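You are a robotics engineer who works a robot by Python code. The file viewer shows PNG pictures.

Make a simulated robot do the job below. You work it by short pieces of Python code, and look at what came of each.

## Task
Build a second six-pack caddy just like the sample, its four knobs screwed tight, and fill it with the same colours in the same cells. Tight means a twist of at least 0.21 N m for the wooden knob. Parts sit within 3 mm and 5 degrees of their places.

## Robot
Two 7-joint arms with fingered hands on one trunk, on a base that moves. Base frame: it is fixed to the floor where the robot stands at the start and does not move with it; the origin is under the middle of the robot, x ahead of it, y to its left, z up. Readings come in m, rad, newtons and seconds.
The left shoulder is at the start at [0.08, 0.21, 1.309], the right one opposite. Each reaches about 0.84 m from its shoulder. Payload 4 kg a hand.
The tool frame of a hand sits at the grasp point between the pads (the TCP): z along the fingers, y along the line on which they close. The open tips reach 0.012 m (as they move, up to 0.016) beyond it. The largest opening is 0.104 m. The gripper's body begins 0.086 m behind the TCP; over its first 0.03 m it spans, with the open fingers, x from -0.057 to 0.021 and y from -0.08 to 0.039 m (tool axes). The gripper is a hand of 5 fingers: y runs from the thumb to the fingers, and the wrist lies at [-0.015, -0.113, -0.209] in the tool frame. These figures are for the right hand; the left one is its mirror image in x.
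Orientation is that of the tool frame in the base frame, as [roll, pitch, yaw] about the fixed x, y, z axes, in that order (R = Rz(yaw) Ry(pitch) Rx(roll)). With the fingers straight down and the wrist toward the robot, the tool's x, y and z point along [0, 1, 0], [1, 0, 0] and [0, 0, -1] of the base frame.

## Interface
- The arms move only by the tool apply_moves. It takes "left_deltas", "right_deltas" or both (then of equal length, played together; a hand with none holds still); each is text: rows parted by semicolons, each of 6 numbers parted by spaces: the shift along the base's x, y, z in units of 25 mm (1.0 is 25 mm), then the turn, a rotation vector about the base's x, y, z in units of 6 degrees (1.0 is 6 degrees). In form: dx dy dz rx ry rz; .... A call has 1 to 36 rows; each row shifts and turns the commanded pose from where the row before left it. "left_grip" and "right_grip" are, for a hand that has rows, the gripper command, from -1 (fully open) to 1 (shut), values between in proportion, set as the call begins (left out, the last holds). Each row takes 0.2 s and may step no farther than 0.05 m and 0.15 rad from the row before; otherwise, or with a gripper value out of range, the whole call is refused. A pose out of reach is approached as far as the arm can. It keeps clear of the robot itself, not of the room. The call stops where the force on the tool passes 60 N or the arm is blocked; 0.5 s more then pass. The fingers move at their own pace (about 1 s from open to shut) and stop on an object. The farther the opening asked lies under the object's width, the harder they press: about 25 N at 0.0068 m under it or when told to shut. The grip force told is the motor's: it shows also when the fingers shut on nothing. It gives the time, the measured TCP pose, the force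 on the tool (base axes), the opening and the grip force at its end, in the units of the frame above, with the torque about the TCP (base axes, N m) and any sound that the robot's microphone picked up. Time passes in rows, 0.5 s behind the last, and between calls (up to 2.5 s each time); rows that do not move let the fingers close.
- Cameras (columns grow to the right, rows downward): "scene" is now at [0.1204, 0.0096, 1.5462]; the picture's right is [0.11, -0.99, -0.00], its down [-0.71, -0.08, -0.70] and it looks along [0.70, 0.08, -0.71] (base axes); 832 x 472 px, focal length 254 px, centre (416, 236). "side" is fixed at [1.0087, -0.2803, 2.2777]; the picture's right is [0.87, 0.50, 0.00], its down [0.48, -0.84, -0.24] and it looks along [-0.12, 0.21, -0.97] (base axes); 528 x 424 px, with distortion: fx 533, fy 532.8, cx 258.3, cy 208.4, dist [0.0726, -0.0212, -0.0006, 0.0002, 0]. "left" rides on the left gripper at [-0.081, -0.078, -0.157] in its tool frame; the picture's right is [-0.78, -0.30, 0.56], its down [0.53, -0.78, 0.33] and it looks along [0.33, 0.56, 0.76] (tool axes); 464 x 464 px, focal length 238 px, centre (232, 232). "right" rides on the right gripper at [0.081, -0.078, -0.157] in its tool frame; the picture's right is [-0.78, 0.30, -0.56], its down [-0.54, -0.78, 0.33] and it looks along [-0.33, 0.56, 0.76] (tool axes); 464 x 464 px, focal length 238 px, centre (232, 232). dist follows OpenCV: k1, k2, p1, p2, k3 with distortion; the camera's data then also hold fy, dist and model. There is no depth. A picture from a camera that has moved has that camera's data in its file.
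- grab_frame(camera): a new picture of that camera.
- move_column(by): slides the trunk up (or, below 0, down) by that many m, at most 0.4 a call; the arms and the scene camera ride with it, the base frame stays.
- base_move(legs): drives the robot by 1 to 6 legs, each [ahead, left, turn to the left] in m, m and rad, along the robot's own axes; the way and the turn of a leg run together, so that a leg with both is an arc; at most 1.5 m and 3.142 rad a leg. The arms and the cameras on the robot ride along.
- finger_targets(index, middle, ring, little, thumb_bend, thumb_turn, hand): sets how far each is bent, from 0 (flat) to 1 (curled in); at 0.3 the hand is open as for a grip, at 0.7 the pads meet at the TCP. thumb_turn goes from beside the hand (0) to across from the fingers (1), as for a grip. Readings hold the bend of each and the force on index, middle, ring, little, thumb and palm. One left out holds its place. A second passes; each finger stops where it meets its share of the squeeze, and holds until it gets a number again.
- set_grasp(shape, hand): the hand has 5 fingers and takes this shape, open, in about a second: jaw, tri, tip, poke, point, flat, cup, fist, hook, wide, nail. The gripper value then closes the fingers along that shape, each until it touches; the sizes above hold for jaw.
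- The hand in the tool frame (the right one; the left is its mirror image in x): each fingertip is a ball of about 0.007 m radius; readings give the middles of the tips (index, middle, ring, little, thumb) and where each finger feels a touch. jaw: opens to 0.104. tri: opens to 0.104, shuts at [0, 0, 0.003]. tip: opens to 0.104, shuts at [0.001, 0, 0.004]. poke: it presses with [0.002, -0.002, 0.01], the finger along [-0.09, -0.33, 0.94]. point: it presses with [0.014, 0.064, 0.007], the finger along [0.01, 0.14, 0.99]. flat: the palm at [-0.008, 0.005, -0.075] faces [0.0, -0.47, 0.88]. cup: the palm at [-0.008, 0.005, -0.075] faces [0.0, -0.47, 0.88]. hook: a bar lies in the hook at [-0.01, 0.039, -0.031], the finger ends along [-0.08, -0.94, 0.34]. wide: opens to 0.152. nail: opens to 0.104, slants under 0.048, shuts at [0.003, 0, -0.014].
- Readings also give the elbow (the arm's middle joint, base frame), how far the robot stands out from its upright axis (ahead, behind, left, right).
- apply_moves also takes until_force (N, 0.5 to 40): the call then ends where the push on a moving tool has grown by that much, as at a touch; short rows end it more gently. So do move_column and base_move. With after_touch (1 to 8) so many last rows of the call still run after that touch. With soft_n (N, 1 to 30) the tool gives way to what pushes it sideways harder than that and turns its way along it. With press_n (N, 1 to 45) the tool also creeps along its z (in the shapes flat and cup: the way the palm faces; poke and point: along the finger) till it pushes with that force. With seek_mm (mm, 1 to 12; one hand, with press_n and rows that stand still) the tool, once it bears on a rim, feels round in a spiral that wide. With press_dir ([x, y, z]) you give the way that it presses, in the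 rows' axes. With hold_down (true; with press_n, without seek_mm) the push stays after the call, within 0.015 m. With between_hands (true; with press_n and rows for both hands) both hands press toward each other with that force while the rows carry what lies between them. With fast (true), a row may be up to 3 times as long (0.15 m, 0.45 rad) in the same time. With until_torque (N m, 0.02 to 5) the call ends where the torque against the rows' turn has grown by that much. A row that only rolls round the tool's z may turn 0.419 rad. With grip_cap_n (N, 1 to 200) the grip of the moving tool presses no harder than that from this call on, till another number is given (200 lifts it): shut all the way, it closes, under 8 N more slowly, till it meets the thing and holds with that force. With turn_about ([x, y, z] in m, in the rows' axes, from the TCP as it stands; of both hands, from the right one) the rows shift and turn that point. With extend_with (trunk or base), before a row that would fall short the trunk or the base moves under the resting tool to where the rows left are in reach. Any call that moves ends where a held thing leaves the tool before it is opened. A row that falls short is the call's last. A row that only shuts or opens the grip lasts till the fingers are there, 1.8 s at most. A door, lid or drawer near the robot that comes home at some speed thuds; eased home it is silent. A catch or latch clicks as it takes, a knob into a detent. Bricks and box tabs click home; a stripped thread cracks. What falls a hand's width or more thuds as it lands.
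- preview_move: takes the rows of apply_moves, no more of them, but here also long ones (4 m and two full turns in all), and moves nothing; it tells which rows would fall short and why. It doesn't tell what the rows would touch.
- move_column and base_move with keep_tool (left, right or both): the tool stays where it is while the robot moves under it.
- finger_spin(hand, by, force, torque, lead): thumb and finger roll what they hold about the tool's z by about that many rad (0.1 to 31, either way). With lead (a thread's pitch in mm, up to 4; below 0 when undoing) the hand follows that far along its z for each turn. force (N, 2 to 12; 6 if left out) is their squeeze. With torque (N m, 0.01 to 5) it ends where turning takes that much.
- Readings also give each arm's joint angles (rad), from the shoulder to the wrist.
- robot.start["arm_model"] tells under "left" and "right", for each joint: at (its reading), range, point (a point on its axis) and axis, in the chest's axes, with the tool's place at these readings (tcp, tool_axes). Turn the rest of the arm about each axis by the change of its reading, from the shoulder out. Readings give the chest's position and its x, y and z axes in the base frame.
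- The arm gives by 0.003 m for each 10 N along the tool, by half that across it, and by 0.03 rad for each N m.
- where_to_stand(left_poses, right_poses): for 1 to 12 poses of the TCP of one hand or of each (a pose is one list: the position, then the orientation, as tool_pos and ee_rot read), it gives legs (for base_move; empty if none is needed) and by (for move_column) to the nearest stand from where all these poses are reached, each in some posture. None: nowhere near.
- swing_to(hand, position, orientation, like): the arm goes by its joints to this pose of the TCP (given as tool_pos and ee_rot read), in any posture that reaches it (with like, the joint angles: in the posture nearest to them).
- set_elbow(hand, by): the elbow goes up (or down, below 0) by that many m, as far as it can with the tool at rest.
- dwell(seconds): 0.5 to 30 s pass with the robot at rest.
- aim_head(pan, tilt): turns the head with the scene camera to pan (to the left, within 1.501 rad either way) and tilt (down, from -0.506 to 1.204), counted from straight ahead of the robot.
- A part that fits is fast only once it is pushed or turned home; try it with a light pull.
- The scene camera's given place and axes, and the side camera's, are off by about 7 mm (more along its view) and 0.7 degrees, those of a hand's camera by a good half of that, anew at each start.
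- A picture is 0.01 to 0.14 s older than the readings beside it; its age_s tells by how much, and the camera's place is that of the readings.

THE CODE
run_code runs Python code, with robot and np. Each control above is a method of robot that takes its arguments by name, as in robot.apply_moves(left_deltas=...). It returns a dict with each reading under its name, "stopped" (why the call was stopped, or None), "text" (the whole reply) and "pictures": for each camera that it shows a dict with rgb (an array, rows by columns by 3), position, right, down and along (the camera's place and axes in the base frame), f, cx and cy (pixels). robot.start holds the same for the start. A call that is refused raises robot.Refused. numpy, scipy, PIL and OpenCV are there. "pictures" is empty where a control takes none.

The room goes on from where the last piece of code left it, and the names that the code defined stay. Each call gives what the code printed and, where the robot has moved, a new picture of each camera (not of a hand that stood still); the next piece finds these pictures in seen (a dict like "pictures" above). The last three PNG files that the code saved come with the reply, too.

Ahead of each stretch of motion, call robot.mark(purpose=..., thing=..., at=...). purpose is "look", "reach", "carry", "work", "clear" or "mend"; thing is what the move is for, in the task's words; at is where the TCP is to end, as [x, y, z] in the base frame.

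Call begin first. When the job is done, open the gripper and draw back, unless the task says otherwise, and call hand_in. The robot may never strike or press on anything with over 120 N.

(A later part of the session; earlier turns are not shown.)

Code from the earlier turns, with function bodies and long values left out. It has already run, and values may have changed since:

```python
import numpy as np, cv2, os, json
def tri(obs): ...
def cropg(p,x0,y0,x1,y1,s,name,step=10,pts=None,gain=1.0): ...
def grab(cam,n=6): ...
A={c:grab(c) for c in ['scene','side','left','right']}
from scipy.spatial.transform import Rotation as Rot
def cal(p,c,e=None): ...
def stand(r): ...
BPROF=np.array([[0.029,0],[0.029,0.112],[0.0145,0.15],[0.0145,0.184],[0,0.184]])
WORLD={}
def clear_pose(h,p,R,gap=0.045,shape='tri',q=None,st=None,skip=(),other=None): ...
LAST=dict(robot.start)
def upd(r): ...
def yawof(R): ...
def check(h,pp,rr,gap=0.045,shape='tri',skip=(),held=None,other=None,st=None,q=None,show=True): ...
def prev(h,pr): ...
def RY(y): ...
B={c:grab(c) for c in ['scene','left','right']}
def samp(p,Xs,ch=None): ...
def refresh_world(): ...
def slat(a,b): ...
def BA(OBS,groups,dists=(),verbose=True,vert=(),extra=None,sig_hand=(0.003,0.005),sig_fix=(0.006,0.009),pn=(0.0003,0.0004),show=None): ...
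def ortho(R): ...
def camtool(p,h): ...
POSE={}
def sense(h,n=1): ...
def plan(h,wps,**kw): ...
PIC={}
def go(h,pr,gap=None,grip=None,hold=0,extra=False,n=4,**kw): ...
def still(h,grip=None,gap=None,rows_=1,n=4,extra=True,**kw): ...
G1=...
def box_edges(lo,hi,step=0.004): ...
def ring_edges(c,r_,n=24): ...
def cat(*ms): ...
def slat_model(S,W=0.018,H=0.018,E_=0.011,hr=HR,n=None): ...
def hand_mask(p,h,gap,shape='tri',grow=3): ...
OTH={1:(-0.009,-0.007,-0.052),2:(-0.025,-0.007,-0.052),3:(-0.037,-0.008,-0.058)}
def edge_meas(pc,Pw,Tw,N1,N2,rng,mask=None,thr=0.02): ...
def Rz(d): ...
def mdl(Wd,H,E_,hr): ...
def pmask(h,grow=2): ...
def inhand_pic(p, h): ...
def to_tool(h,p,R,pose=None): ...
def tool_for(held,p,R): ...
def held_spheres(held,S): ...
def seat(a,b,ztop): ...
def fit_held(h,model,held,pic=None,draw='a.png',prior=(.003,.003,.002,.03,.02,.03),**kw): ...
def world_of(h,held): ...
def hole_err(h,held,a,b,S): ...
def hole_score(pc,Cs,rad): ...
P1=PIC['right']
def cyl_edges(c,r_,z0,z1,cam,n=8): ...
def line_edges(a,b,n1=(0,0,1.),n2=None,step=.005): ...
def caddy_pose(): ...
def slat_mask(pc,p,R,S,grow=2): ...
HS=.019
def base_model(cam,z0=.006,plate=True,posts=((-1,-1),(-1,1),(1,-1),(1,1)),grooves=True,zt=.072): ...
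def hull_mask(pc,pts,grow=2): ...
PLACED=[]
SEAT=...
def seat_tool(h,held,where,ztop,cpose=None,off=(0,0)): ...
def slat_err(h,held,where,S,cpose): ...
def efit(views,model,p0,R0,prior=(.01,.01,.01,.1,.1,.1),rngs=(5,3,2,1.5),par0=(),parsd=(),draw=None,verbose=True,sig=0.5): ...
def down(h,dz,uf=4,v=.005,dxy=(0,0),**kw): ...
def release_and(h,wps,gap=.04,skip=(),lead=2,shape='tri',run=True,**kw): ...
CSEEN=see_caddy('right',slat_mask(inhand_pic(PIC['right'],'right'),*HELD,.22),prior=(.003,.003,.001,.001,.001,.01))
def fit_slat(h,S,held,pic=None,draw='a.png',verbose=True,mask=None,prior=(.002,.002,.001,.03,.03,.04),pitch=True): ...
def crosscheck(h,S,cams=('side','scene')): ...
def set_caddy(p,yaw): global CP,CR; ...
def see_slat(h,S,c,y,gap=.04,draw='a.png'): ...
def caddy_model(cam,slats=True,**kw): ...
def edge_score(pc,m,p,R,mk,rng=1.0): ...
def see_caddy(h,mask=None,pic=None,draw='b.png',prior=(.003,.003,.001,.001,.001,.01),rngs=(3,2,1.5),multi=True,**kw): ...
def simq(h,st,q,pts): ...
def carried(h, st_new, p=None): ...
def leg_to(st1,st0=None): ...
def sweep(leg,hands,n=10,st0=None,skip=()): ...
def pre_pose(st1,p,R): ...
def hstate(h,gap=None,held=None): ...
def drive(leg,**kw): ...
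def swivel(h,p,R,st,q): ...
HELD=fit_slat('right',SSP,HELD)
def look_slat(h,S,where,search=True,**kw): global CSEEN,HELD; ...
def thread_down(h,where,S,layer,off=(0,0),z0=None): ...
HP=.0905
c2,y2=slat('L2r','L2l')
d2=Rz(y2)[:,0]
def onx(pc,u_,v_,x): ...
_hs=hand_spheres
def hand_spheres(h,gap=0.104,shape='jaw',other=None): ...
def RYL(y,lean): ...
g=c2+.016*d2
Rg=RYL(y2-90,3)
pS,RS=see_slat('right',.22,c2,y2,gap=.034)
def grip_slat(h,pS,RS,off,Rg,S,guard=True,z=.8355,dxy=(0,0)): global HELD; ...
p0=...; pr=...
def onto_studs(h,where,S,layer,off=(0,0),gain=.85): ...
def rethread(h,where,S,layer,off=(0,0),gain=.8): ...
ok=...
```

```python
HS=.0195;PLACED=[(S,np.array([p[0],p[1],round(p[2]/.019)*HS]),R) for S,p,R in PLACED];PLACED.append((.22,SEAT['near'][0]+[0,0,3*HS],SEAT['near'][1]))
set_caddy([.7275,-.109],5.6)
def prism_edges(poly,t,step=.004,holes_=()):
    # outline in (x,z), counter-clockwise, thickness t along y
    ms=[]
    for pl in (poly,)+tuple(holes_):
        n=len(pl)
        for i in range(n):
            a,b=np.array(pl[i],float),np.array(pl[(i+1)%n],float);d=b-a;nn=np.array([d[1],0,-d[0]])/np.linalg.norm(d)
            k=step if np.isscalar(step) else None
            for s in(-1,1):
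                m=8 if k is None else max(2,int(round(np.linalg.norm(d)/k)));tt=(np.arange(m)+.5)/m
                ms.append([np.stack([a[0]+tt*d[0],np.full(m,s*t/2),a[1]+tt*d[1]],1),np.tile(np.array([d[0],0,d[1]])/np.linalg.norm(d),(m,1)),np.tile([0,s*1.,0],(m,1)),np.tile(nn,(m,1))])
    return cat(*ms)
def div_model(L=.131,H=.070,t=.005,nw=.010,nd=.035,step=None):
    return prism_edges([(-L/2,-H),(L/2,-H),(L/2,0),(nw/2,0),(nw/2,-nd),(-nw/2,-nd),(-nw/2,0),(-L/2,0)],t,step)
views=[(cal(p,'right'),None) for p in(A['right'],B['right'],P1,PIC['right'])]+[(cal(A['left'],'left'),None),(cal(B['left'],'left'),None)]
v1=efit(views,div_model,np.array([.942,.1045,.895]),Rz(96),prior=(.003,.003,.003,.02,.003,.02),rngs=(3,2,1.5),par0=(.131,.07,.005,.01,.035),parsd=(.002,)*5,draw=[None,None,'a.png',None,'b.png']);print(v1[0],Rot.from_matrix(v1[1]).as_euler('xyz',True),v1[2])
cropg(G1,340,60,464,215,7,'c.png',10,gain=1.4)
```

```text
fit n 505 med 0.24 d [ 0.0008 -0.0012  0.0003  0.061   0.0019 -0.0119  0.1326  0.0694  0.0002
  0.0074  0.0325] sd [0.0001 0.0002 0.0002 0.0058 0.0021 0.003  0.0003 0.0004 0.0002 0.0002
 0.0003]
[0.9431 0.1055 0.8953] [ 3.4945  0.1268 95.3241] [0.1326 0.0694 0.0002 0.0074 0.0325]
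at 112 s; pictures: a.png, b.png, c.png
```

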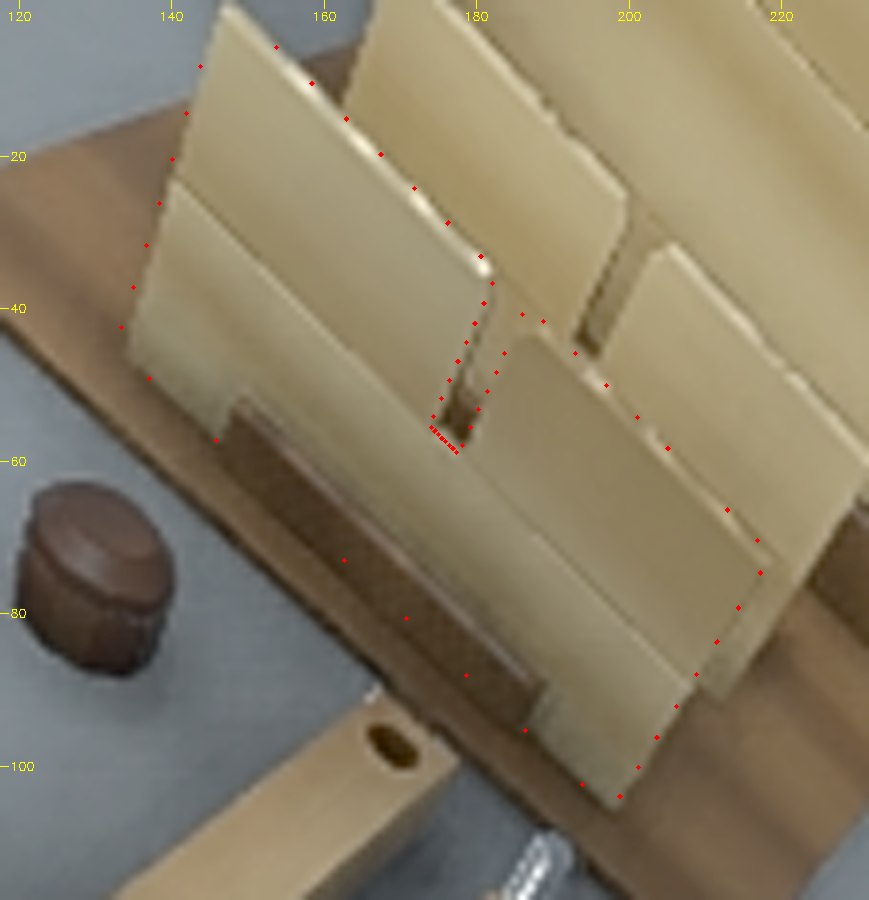

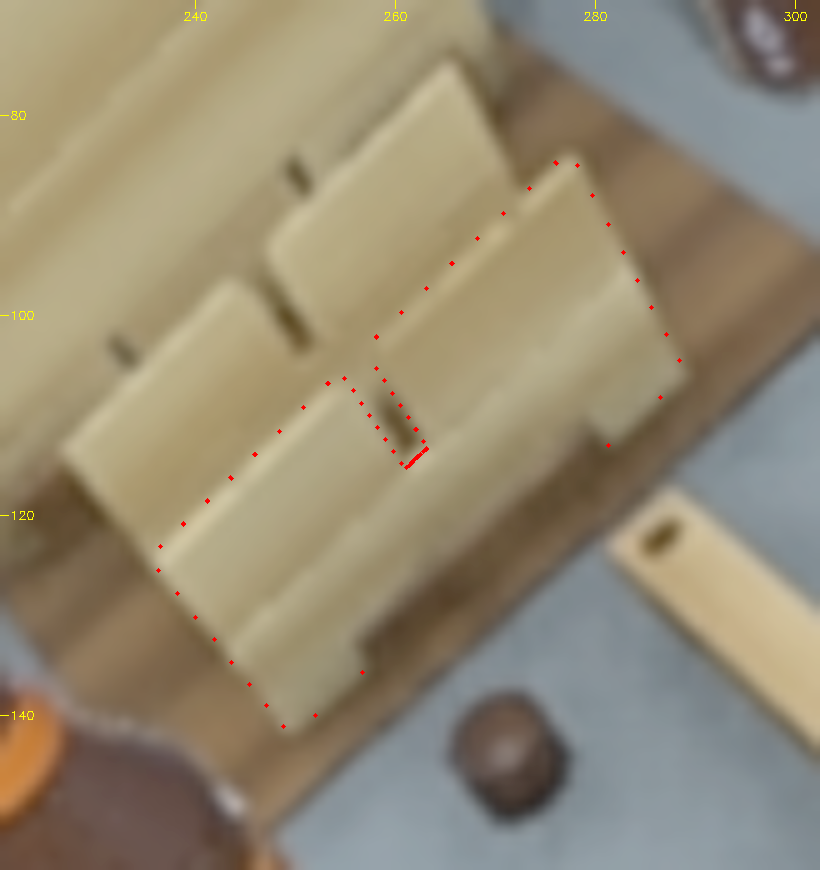

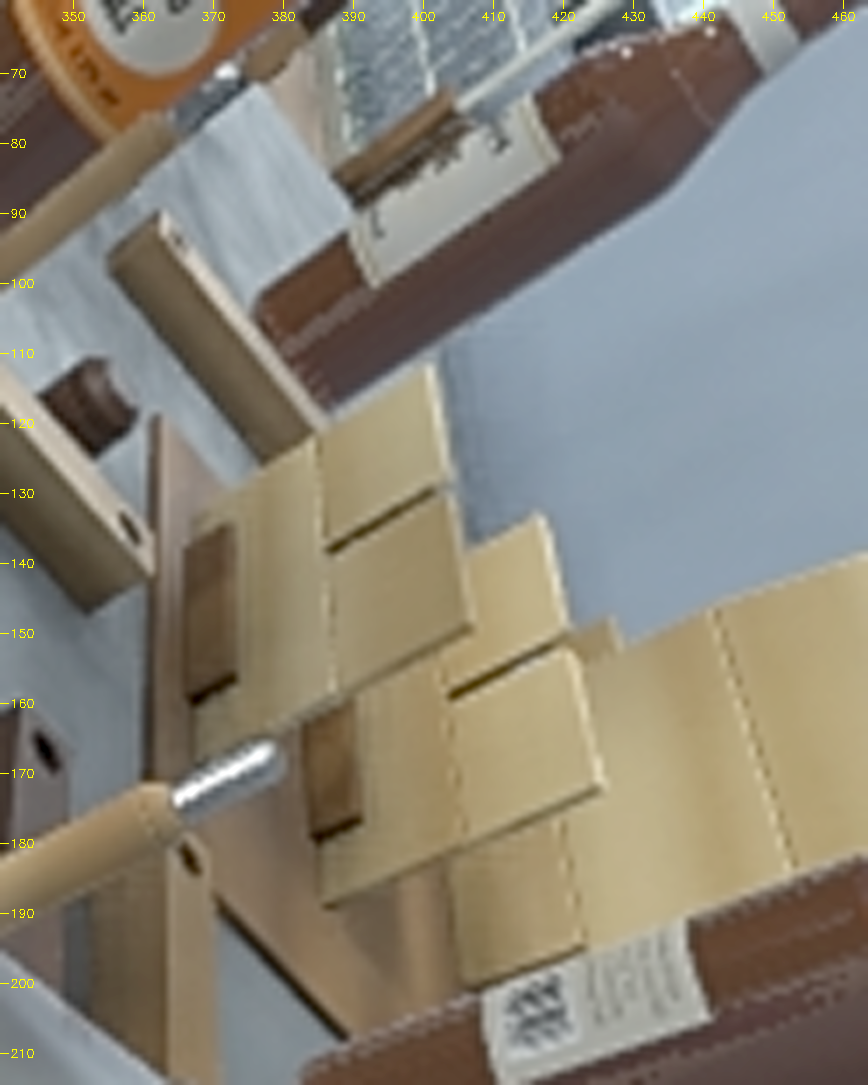

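```python
print(tri([(cal(A['scene'],'scene'),196,171),(cal(B['scene'],'scene'),157,272)]),tri([(cal(A['scene'],'scene'),202,155),(cal(B['scene'],'scene'),190,239)]))
WORLD['snack']=('box',[.93,.87,1.0],.1,np.array([.22,.17,.17]))
c4,y4=slat('L4n','L4f');d4=Rz(y4)[:,0]
STL=[.465,.14,.45,1.40];ST2=[.38,0.0,0.0,1.40]
print('L4');q=simq('right',STL,np.array([0,.3,-.3,1.3,.6,-1.3,-1.2]),[([.93,.2,1.03],80),([.985,.29,.95],94),([.992,.292,.8355],94),([.985,.28,.96],94),([.93,.1,1.0],60),([.82,-.09,.97],5.6),([.803,-.10,.888],5.6)])
print('far seat from ST2');simq('right',ST2,np.array([0,.3,-.3,1.3,.2,-1.,-.2]),[([.82,-.09,.97],5.6),([.803,-.10,.888],5.6)])
print('left');q=simq('left',ST2,np.array(LAST['left_joint angles']),[([.84,.2,1.2],0),([.94,.135,.95],6),([.94,.135,.885],6),([.94,.135,.97],6),([.75,-.07,1.0],-84),([.75,-.073,.89],-84),([.75,-.073,1.0],-84),([1.0,.14,.95],6),([1.003,.14,.885],6),([1.0,.14,.97],6),([.76,-.14,1.0],-84),([.76,-.14,.89],-84),([.76,-.14,1.0],-84),([1.07,.119,1.12],6),([1.09,.119,1.065],6),([1.09,.119,1.12],6)])
for st in([.38,0,0,1.46],[.30,0,0,1.46],[.30,-.08,0,1.46],[.25,-.1,0,1.46]):
    print('panel',st);simq('left',st,q,[([.95,.05,1.17],6),([.727,-.108,1.17],5.6),([.727,-.108,1.07],5.6)])
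```

```text
(array([0.6861, 0.7101, 1.1559]), [array([-0.7, -0.3]), array([0.9, 0.2])]) (array([0.8219, 0.7956, 1.1213]), [array([4.9, 2. ]), array([-5.7, -1.6])])
L4
  -> [0.98 0.29 0.95] 94 err 0.000 marg 0.40 [ 0.1   0.52 -0.19  1.09  0.69 -1.33 -1.18] (0.054, 'panel', 'wrist')
  -> [0.99 0.29 0.84] 94 err 0.000 marg 0.55 [ 0.04  0.59 -0.16  0.59  0.8  -1.   -1.48] (0.02, 'panel', 'wrist')
  -> [0.98 0.28 0.96] 94 err 0.000 marg 0.55 [ 0.12  0.5  -0.19  1.14  0.68 -1.37 -1.18] (0.02, 'panel', 'wrist')
  -> [0.93 0.1  1.  ] 60 err 0.000 marg 0.50 [ 0.4   0.    0.01  1.87  0.54 -1.5  -0.94] (0.062, 'panel', 'wrist')
  -> [ 0.82 -0.09  0.97] 5.6 err 0.000 marg 0.44 [ 0.77 -0.58  0.32  2.13  0.61 -1.09 -0.79] (0.122, 'Pnl', 'elbow')
  -> [ 0.8  -0.1   0.89] 5.6 err 0.000 marg 0.44 [ 0.75 -0.59  0.33  1.85  0.75 -0.86 -1.01] (0.145, 'Pnr', 'wrist')
far seat from ST2
  -> [ 0.8  -0.1   0.89] 5.6 err 0.000 marg 0.79 [-0.03 -0.11 -0.28  1.59 -0.2  -0.85  0.28] (0.153, 'Pnr', 'fore')
left
  -> [0.94 0.14 0.95] 6 err 0.005 marg 0.02 [-0.09  0.33 -0.13  1.33 -0.18 -1.06  0.38] (0.072, 'O1', 'elbow')
  -> [0.94 0.14 0.88] 6 err 0.000 marg 0.95 [-0.1   0.32 -0.14  1.13 -0.22 -0.85  0.44] (0.061, 'O2', 'wrist')
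  -> [0.94 0.14 0.97] 6 err 0.000 marg 0.89 [-0.09  0.35 -0.13  1.39 -0.17 -1.12  0.37] (0.061, 'O2', 'wrist')
  -> [ 0.75 -0.07  1.  ] -84 err 0.000 marg 0.59 [-0.19  0.27 -0.39  1.6   0.59 -1.42 -0.84] (0.078, 'O1', 'elbow')
  -> [ 0.75 -0.07  0.89] -84 err 0.000 marg 0.59 [-0.2   0.21 -0.39  1.29  0.63 -1.11 -1.03] (0.084, 'O1', 'fore')
  -> [ 0.75 -0.07  1.  ] -84 err 0.000 marg 0.59 [-0.2   0.28 -0.39  1.59  0.59 -1.41 -0.83] (0.084, 'O1', 'fore')
  -> [1.   0.14 0.95] 6 err 0.000 marg 0.59 [-0.1   0.53 -0.1   1.07 -0.16 -0.98  0.35] (0.072, 'O1', 'elbow')
  -> [1.   0.14 0.88] 6 err 0.000 marg 0.79 [-0.11  0.55 -0.1   0.83 -0.19 -0.76  0.41] (0.063, 'O2', 'fore')
  -> [1.   0.14 0.97] 6 err 0.000 marg 0.79 [-0.1   0.54 -0.1   1.12 -0.15 -1.04  0.34] (0.063, 'O2', 'fore')
  -> [ 0.76 -0.14  1.  ] -84 err 0.000 marg 0.71 [-0.35  0.43 -0.43  1.41  0.59 -1.3  -0.69] (0.072, 'O1', 'elbow')
  -> [ 0.76 -0.14  0.89] -84 err 0.000 marg 0.71 [-0.37  0.38 -0.44  1.1   0.65 -0.99 -0.88] (0.077, 'O1', 'elbow')
  -> [ 0.76 -0.14  1.  ] -84 err 0.000 marg 0.71 [-0.35  0.43 -0.43  1.41  0.59 -1.3  -0.69] (0.077, 'O1', 'elbow')
  -> [1.07 0.12 1.12] 6 err 0.000 marg 0.66 [-0.11  0.95 -0.13  0.97 -0.09 -1.3   0.33] (0.074, 'O1', 'elbow')
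  -> [1.09 0.12 1.06] 6 err 0.000 marg 0.71 [-0.12  0.95 -0.14  0.77 -0.1  -1.11  0.35] (0.151, 'O1', 'elbow')
  -> [1.09 0.12 1.12] 6 err 0.000 marg 0.73 [-0.11  1.02 -0.13  0.84 -0.09 -1.24  0.33] (0.152, 'wall', 'wrist')
panel [0.38, 0, 0, 1.46]
  -> [ 0.73 -0.11  1.17] 5.6 err 0.000 marg 0.05 [-0.77  0.52 -0.44  1.72 -0.44 -1.96  1.06] (0.141, 'O1', 'elbow')
  -> [ 0.73 -0.11  1.07] 5.6 err 0.000 marg 0.05 [-0.75  0.33 -0.46  1.58 -0.47 -1.67  1.2 ] (0.143, 'O1', 'elbow')
panel [0.3, 0, 0, 1.46]
  -> [ 0.73 -0.11  1.17] 5.6 err 0.000 marg 0.20 [-0.68  0.62 -0.35  1.55 -0.37 -1.8   0.95] (0.18, 'O1', 'elbow')
  -> [ 0.73 -0.11  1.07] 5.6 err 0.000 marg 0.20 [-0.66  0.46 -0.38  1.4  -0.41 -1.54  1.08] (0.184, 'O1', 'elbow')
panel [0.3, -0.08, 0, 1.46]
  -> [ 0.73 -0.11  1.17] 5.6 err 0.000 marg 0.20 [-0.5   0.45 -0.35  1.8  -0.37 -1.81  0.78] (0.188, 'O1', 'elbow')
  -> [ 0.73 -0.11  1.07] 5.6 err 0.000 marg 0.20 [-0.47  0.26 -0.37  1.65 -0.42 -1.5   0.9 ] (0.204, 'O1', 'elbow')
panel [0.25, -0.1, 0, 1.46]
  -> [ 0.73 -0.11  1.17] 5.6 err 0.000 marg 0.29 [-0.42  0.51 -0.3   1.7  -0.31 -1.72  0.69] (0.22, 'O1', 'elbow')
  -> [ 0.73 -0.11  1.07] 5.6 err 0.000 marg 0.29 [-0.4   0.34 -0.31  1.55 -0.36 -1.42  0.79] (0.237, 'O1', 'elbow')
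at 112 s; pictures: none, as the robot has not moved
```

```python
WORLD['snack']=('box',[.90,.87,1.0],.1,np.array([.25,.17,.17]))
st=stand(LAST);dz=STL[3]-st[3];stlow=st[:3]+[STL[3]];leg=leg_to(STL);print(leg,dz)
pe,Re=pre_pose(STL,np.array([.93,.16,1.05]),RY(72));print(pe,yawof(Re));p0,R0=POSE['right']
pr,cl=release_and('right',[(p0+[0,0,.06],R0),(pe,Re)],blend=.03);_,qe=check('right',*pr,show=False);prev('right',pr)
hl=hstate('left');sweep(leg,dict(right=(pe+[0,0,dz],Re,qe,.04,'tri',None),left=(hl[0]+[0,0,dz],)+hl[1:]),st0=stlow)
simq('right',STL,qe,[([.93,.16,1.05],72),([.985,.285,.96],94),([.992,.292,.8355],94)])
```

```text
[0.155549224797432, 0.09841806277972655, 0.3511373415430886] -0.05900000000000016
[ 0.7865 -0.1389  1.109 ] 51.88131230013732
rows 10 ikerr 0.000 marg 0.25 q_end [-0.56  0.27  0.92  1.87  0.38 -1.76 -1.05] [(0.08, 'Pnl', 'f0', 1), (0.087, 'Pnr', 'f3', 1), (0.127, 'Pfl', 'f0', 1), (0.143, 'Pfr', 'f1', 5)]
every row is in reach
sweep {'right': (0.097, 'panel', 'f3', np.float64(1.0)), 'left': (0.061, 'samplepan', 'elbow', np.float64(1.0))} ends [0.465 0.138 0.45  1.4  ]
  -> [0.98 0.28 0.96] 94 err 0.000 marg 0.25 [-0.43  0.59  0.74  1.13  0.25 -1.5  -1.43] (0.064, 'panel', 'wrist')
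  -> [0.99 0.29 0.84] 94 err 0.000 marg 0.51 [-0.27  0.65  0.75  0.59  0.25 -1.1  -1.67] (0.022, 'panel', 'wrist')
at 112 s; pictures: scene, side
```

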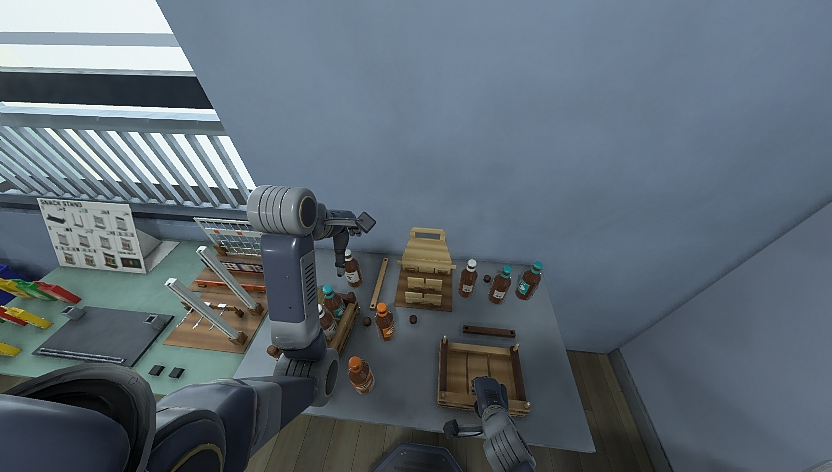

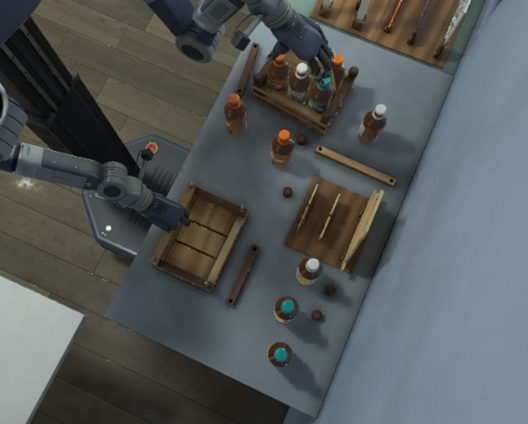

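```python
robot.mark(purpose='reach',thing='last long slat',at=[float(c4[0]),float(c4[1]),0.836])
r=go('right',pr,gap=.038,extra=True)
r=upd(robot.move_column(by=round(dz,3)));print(r['stopped'],r['chest position'])
r=drive(leg);PIC['right']=sense('right',4);print(POSE['right'][0],yawof(POSE['right'][1]))
g=c4-.004*d4
pr=plan('right',[([g[0]-.012,g[1]-.008,.975],RY(y4+90)),([g[0],g[1]-.001,.875],RY(y4+90))],blend=.025,v=.03);cl,_=check('right',*pr,gap=.038,other=OTH);prev('right',pr)
```

```text
t 116.2 stop None right [ 0.784  -0.1408  1.1089] yaw 51.58 z [-0.0014 -0.0034 -1.    ] F [0.0, 0.0, -0.1] T [-0.01, -0.01, 0.03] gap 0.0389 gf 0.0
  q [-0.525, 0.243, 0.874, 1.899, 0.405, -1.763, -1.025] elbow [0.4812, -0.1518, 1.1656] chest [0.344, 0.0017, 1.4588] ff [0.0, 0.0, 0.0, 0.0, 0.0, 0.1] tips [[0.0097, 0.0263, 0.0046], [-0.0078, 0.0262, 0.0038], [-0.0256, -0.0071, -0.0559], [-0.0369, -0.0077, -0.0624], [-0.0001, -0.027, 0.0033]]
  cam-pose [ 0.7842 -0.1397  1.1092] yaw 51.48 err mm [-2.3 -0.8  0.2] rot [-0.0007  0.0024 -0.007 ]
None [0.344, 0.0032, 1.3998]
drive None [0.4658, 0.1392, 0.446] [0.469 0.142 0.448 1.4  ] t 119.6
[0.9314 0.1557 1.0504] 71.43881131436099
rows 11 ikerr 0.000 marg 0.26 q_end [-0.34  0.61  0.73  0.8   0.27 -1.24 -1.58] [(0.013, 'W2', 'f1', 11), (0.02, 'panel', 'wrist', 11), (0.038, 'panel2', 'palm', 11), (0.069, 'v2', 'th', 11)]
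every row is in reach
at 120 s; pictures: scene, right, left, side
```

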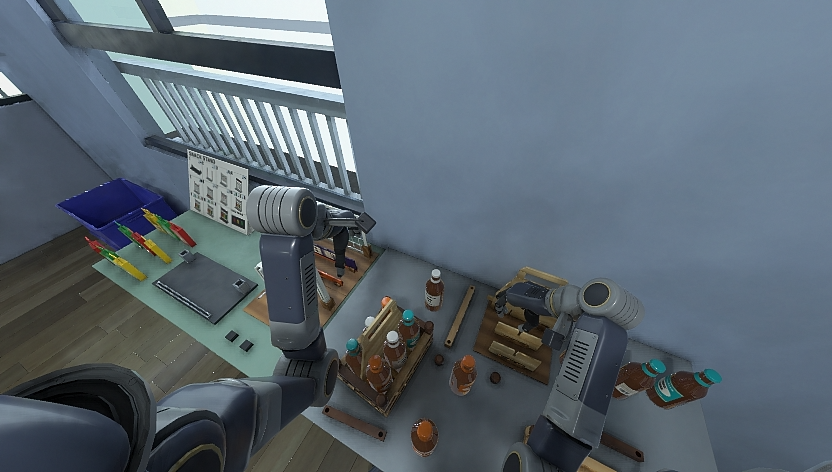

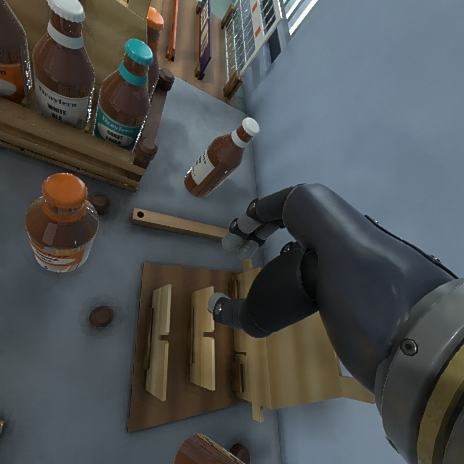

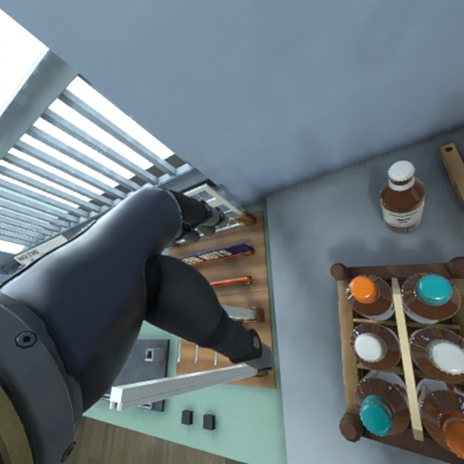

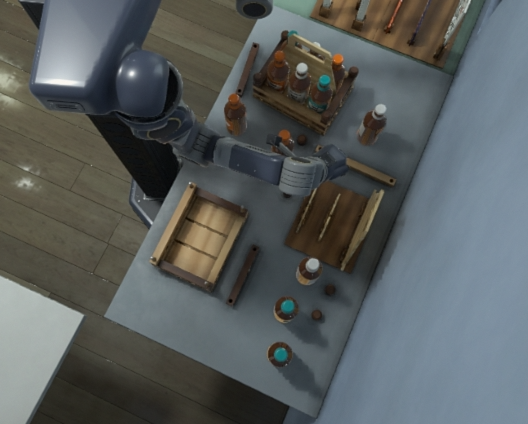

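```python
LP2=grab('left',10);RP3=grab('right',10);SC3=grab('scene')
cropg(LP2,320,245,464,464,5.5,'a.png',10,gain=1.7);cropg(RP3,120,255,280,440,6.5,'b.png',10,gain=1.6);cropg(RP3,0,0,200,230,5.5,'c.png',10,gain=1.7)
```

```text
at 120 s; pictures: a.png, b.png, c.png
```

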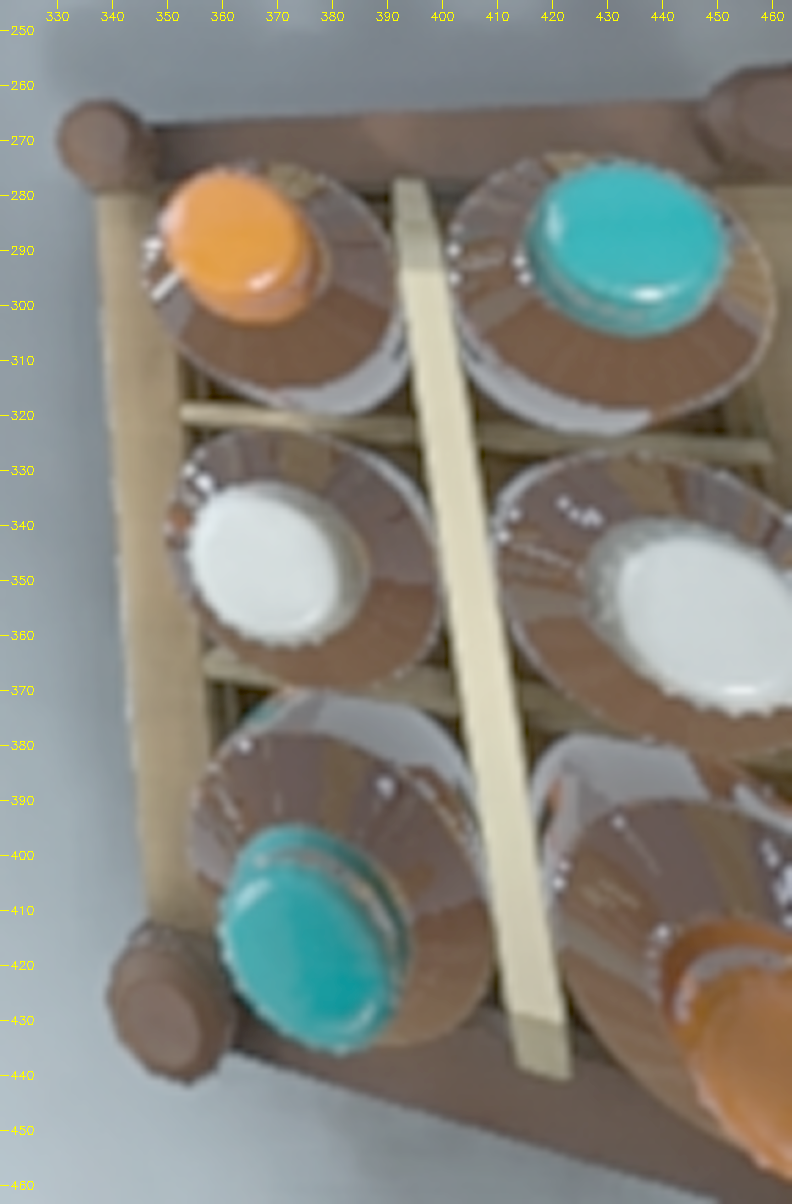

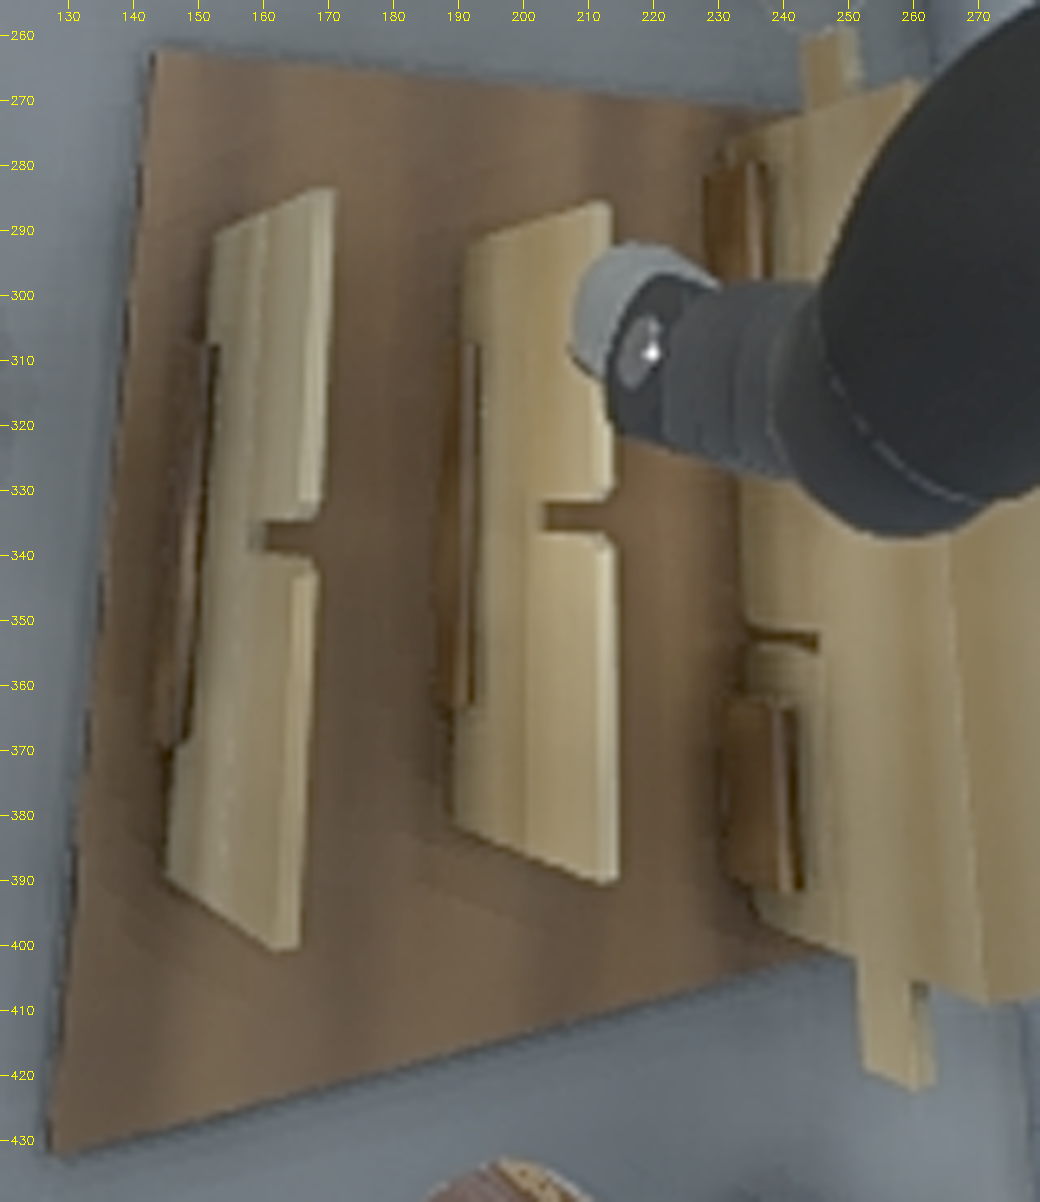

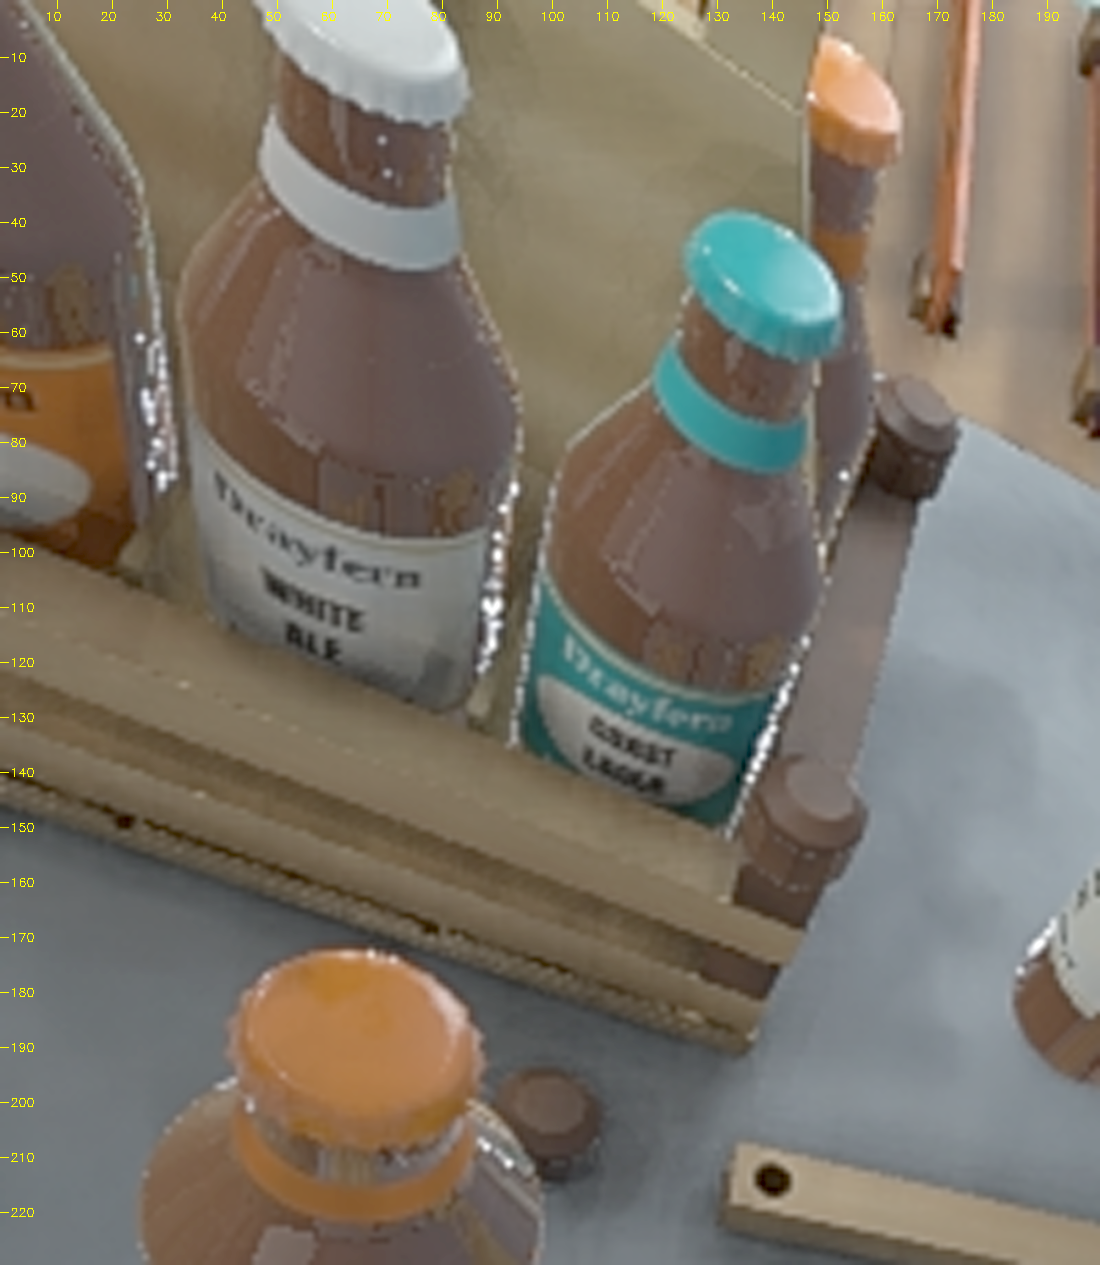

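```python
sense('right');Rg=RYL(y4+90,2)
pr=plan('right',[([g[0]-.012,g[1]-.008,.975],Rg),([g[0],g[1]-.001,.875],Rg)],blend=.025,v=.03);cl,_=check('right',*pr,gap=.038,other=OTH)
r=go('right',pr,extra=True);pS,RS=see_slat('right',.22,c4,y4,gap=.038,draw='b.png')
if not r['stopped']: ok=grip_slat('right',pS,RS,-.002,Rg,.22)
```

```text
rows 11 ikerr 0.000 marg 0.26 q_end [-0.33  0.6   0.74  0.8   0.3  -1.24 -1.61] [(0.015, 'W2', 'f1', 10), (0.02, 'panel', 'wrist', 11), (0.036, 'panel2', 'palm', 11), (0.067, 'v2', 'th', 11)]
t 122.3 stop None right [0.9934 0.2916 0.8755] yaw 94.34 z [ 0.0015  0.0328 -0.9995] F [-0.2, -0.1, 0.3] T [0.0, 0.03, -0.01] gap 0.0389 gf 0.0
  q [-0.34, 0.592, 0.731, 0.819, 0.312, -1.244, -1.604] elbow [0.7281, 0.101, 1.143] chest [0.4697, 0.1392, 1.4002] ff [0.0, 0.1, 0.0, 0.0, 0.1, 0.1] tips [[0.0097, 0.0263, 0.0046], [-0.0078, 0.0262, 0.0038], [-0.0256, -0.0071, -0.0559], [-0.0369, -0.0077, -0.0624], [-0.0001, -0.027, 0.0033]]
  cam-pose [0.9935 0.2917 0.8743] yaw 94.22 err mm [-0.2 -0.3 -0.7] rot [-0.0023 -0.0021 -0.0017]
fit n 188 med 0.13 d [-0.0014  0.0008 -0.0005 -0.     -0.0002 -0.0015] sd [0.0001 0.0001 0.0002 0.001  0.001  0.0008]
[0.9961 0.2941 0.8389] [0.9976 0.2934 0.8393] [-0.0024 -0.0143  4.2229]
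t 124.4 stop None right [0.9942 0.293  0.8363] yaw 94.27 z [-0.0049  0.0393 -0.9992] F [-0.1, -0.3, -0.8] T [0.0, 0.0, -0.02] gap 0.0389 gf 0.1
  cam-pose [0.9945 0.2945 0.8368] yaw 94.24 err mm [0.4 0.6 1.3] rot [ 0.0043  0.0032 -0.0011]
t 125.9 stop None right [0.9942 0.2928 0.8366] yaw 94.27 z [-0.0028  0.0375 -0.9993] F [0.0, 0.7, -0.5] T [0.01, 0.01, -0.02] gap 0.015 gf 25.1
  q [-0.265, 0.63, 0.726, 0.607, 0.318, -1.115, -1.698] elbow [0.7499, 0.0985, 1.1455] chest [0.4696, 0.1393, 1.4002] ff [4.3, 3.1, 0.0, 0.0, 7.6, 0.1] tips [[0.0099, 0.0125, 0.0038], [-0.0093, 0.0133, 0.0037], [-0.0256, -0.0071, -0.0559], [-0.0356, -0.0083, -0.0632], [0.0005, -0.0183, 0.0036]]
  cam-pose [0.9944 0.2943 0.8372] yaw 94.22
fit n 148 med 0.11 d [ 0.0008 -0.0017  0.001  -0.0075 -0.0002 -0.0126] sd [0.0001 0.0002 0.0004 0.005  0.001  0.0008]
held [-0.0025 -0.002  -0.0032] [177.3119   0.2234 179.9015]
at 126 s; pictures: scene, right, side, b.png, a.png
```

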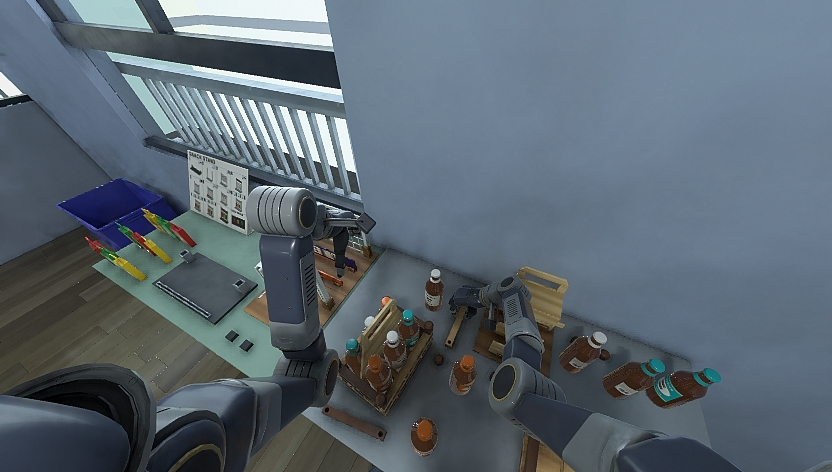

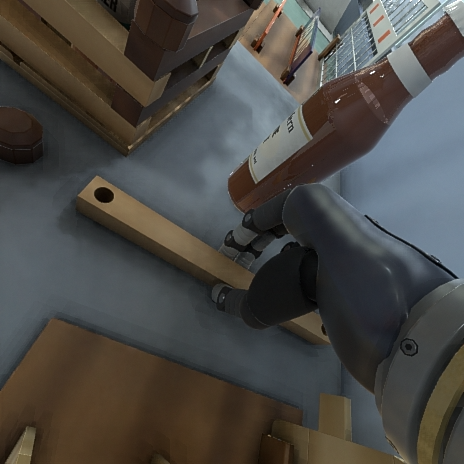

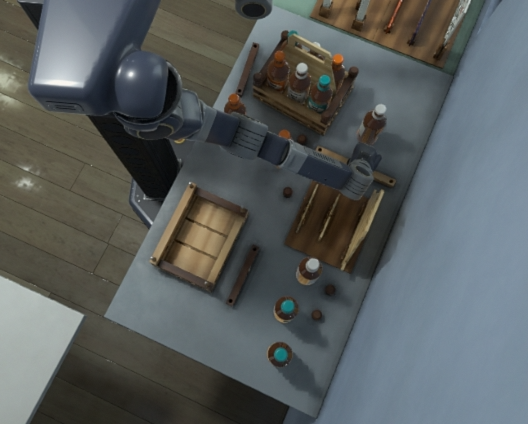

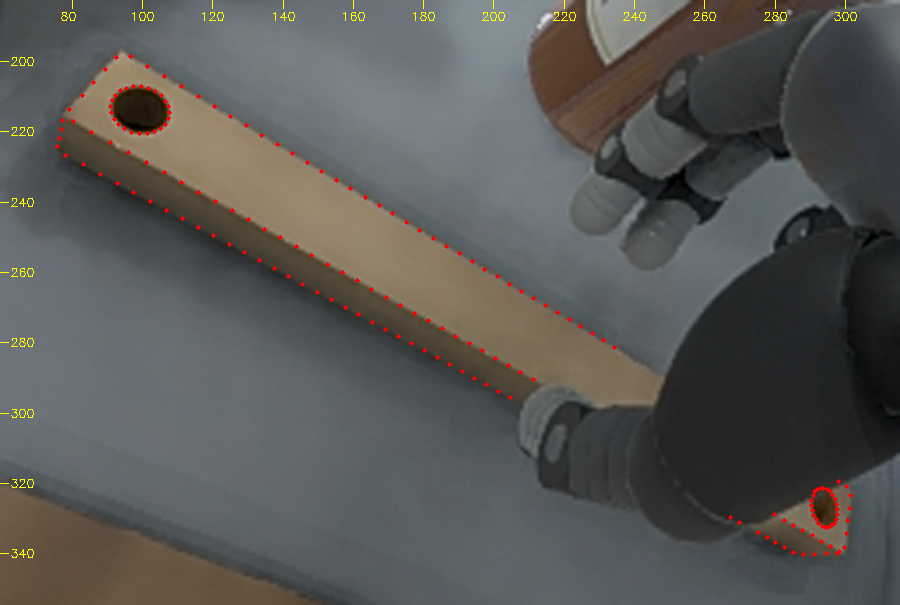

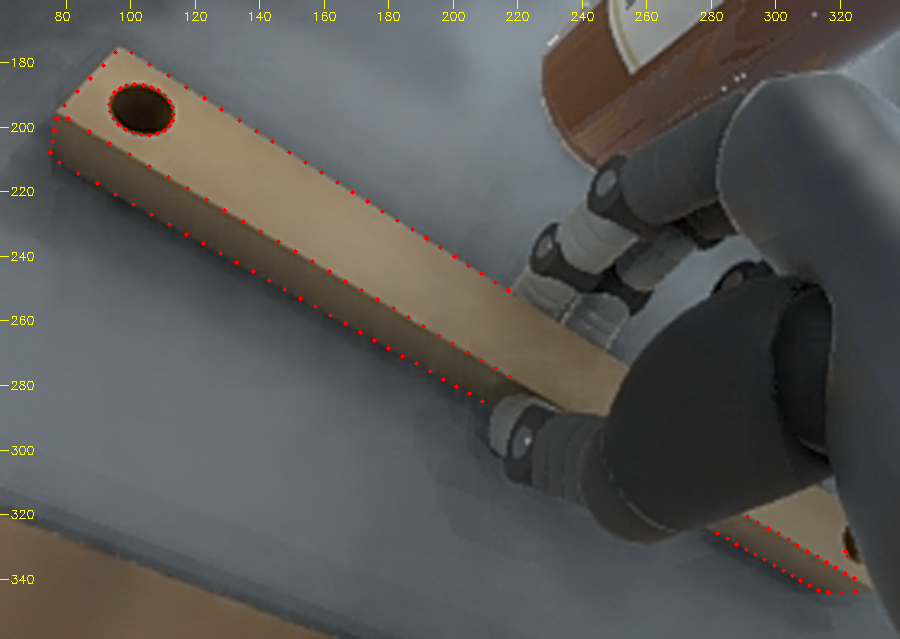

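```python
ST2=[.385,0.0,0.0,stand(LAST)[3]];leg=leg_to(ST2);hs=held_spheres(HELD,.22)
pe,Re=pre_pose(ST2,np.array([.83,-.11,1.06]),RY(22));print(pe,yawof(Re),leg);p0,R0=POSE['right']
pr=plan('right',[(p0+[-.008,-.003,.07],R0,.025),([.965,.285,1.02],RY(90)),(pe,Re)],blend=.03,v=.035,w=.10,acc=2.5)
cl,qe=check('right',*pr,gap=.015,held=hs,other=OTH);pv=prev('right',pr)
sweep(leg,dict(right=(pe,Re,qe,.015,'tri',hs),left=hstate('left')))
if cl>.01 and 'every row' in pv['text']:
    robot.mark(purpose='carry',thing='last long slat onto the far posts',at=[.804,-.101,0.888])
    r=go('right',pr);r=drive(leg);PIC['right']=sense('right',4);HELD=fit_slat('right',.22,HELD)
    tp,tR=seat_tool('right',HELD,'far',HP+HS+.008);print(tp,yawof(tR))
    pr=plan('right',[(tp+[0,0,.025],tR),(tp,tR,.012)],blend=.02,v=.03,w=.08,acc=2.5);cl,_=check('right',*pr,gap=.015,held=held_spheres(HELD,.22),other=OTH)
    r=go('right',pr,extra=True);e=look_slat('right',.22,'far',z0=.044)
```

```text
[0.9184 0.2328 1.06  ] 47.65794806866409 [-0.11437181451090704, -0.11600648638142412, -0.44781567310390835]
rows 16 ikerr 0.000 marg 0.40 q_end [-0.89  0.2   0.81  1.95  0.06 -1.48 -0.32] [(0.018, 'W2', 'f1', 1), (0.018, 'panel', 'wrist', 1), (0.026, 'panel2', 'j7', 1), (0.038, 'wall', 'held', 1)]
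every row is in reach
sweep {'right': (0.038, 'O2', 'held', np.float64(0.3)), 'left': (0.052, 'samplepan', 'elbow', np.float64(0.1))} ends [0.385 0.002 0.    1.4  ]
t 129.6 stop None right [0.9189 0.232  1.0594] yaw 48.02 z [-0.0002 -0.0047 -1.    ] F [-0.3, -0.8, -0.6] T [0.02, 0.02, -0.01] gap 0.012 gf 24.9
  cam-pose [0.9178 0.232  1.0596] yaw 47.88 err mm [-0.6 -0.8 -0.4] rot [-0.0027  0.002   0.0039]
drive None [0.3842, -0.0026, 0.007] [0.386 0.001 0.006 1.398] t 131.8
fit n 144 med 0.10 d [-0.0005  0.0006  0.0001 -0.0013 -0.015   0.0013] sd [0.0002 0.0002 0.0004 0.0077 0.0046 0.0022]
held [-0.002  -0.0015 -0.0032] [177.2359   1.1379 179.0113]
[ 0.8055 -0.0993  0.9472] 4.610408642293086
rows 9 ikerr 0.000 marg 0.55 q_end [-1.05 -0.18  0.6   1.8  -0.17 -1.01  0.46] [(0.005, 'Pfl', 'held', 9), (0.005, 'Pfr', 'held', 9), (0.139, 'Pnl', 'held', 9), (0.139, 'Pnr', 'held', 9)]
t 133.9 stop None right [ 0.8047 -0.0988  0.9464] yaw 4.89 z [ 0.0417  0.0237 -0.9989] F [-0.6, 0.5, 0.0] T [0.01, 0.0, -0.04] gap 0.012 gf 25.2
  q [-1.007, -0.187, 0.56, 1.806, -0.169, -1.0, 0.459] elbow [0.414, -0.2622, 1.1084] chest [0.3863, 0.0027, 1.3997] ff [12.8, 10.6, 0.0, 0.0, 23.4, 0.1] tips [[0.0099, 0.0125, 0.0038], [-0.0072, 0.0117, 0.0027], [-0.0249, -0.004, -0.065], [-0.0369, -0.0067, -0.0712], [0.0013, -0.0172, 0.0027]]
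  cam-pose [ 0.8047 -0.0987  0.946 ] yaw 4.77 err mm [-0.8  0.6 -1.2] rot [0.0005 0.0021 0.0029]
held [-0.0021 -0.0017 -0.0036] [177.51     1.2672 179.1261]
caddy [ 0.7271 -0.1082  0.8336] [-0.0224  0.0044  5.3935] score 132
hole bottoms vs posts (u,v,height over base) mm [array([-1.1, -0.1, 96.2]), array([-0.2, -0.1, 96.4])] roll [ 0.16 -0.08]
at 134 s; pictures: scene, right, left, side, a.png, b.png
```

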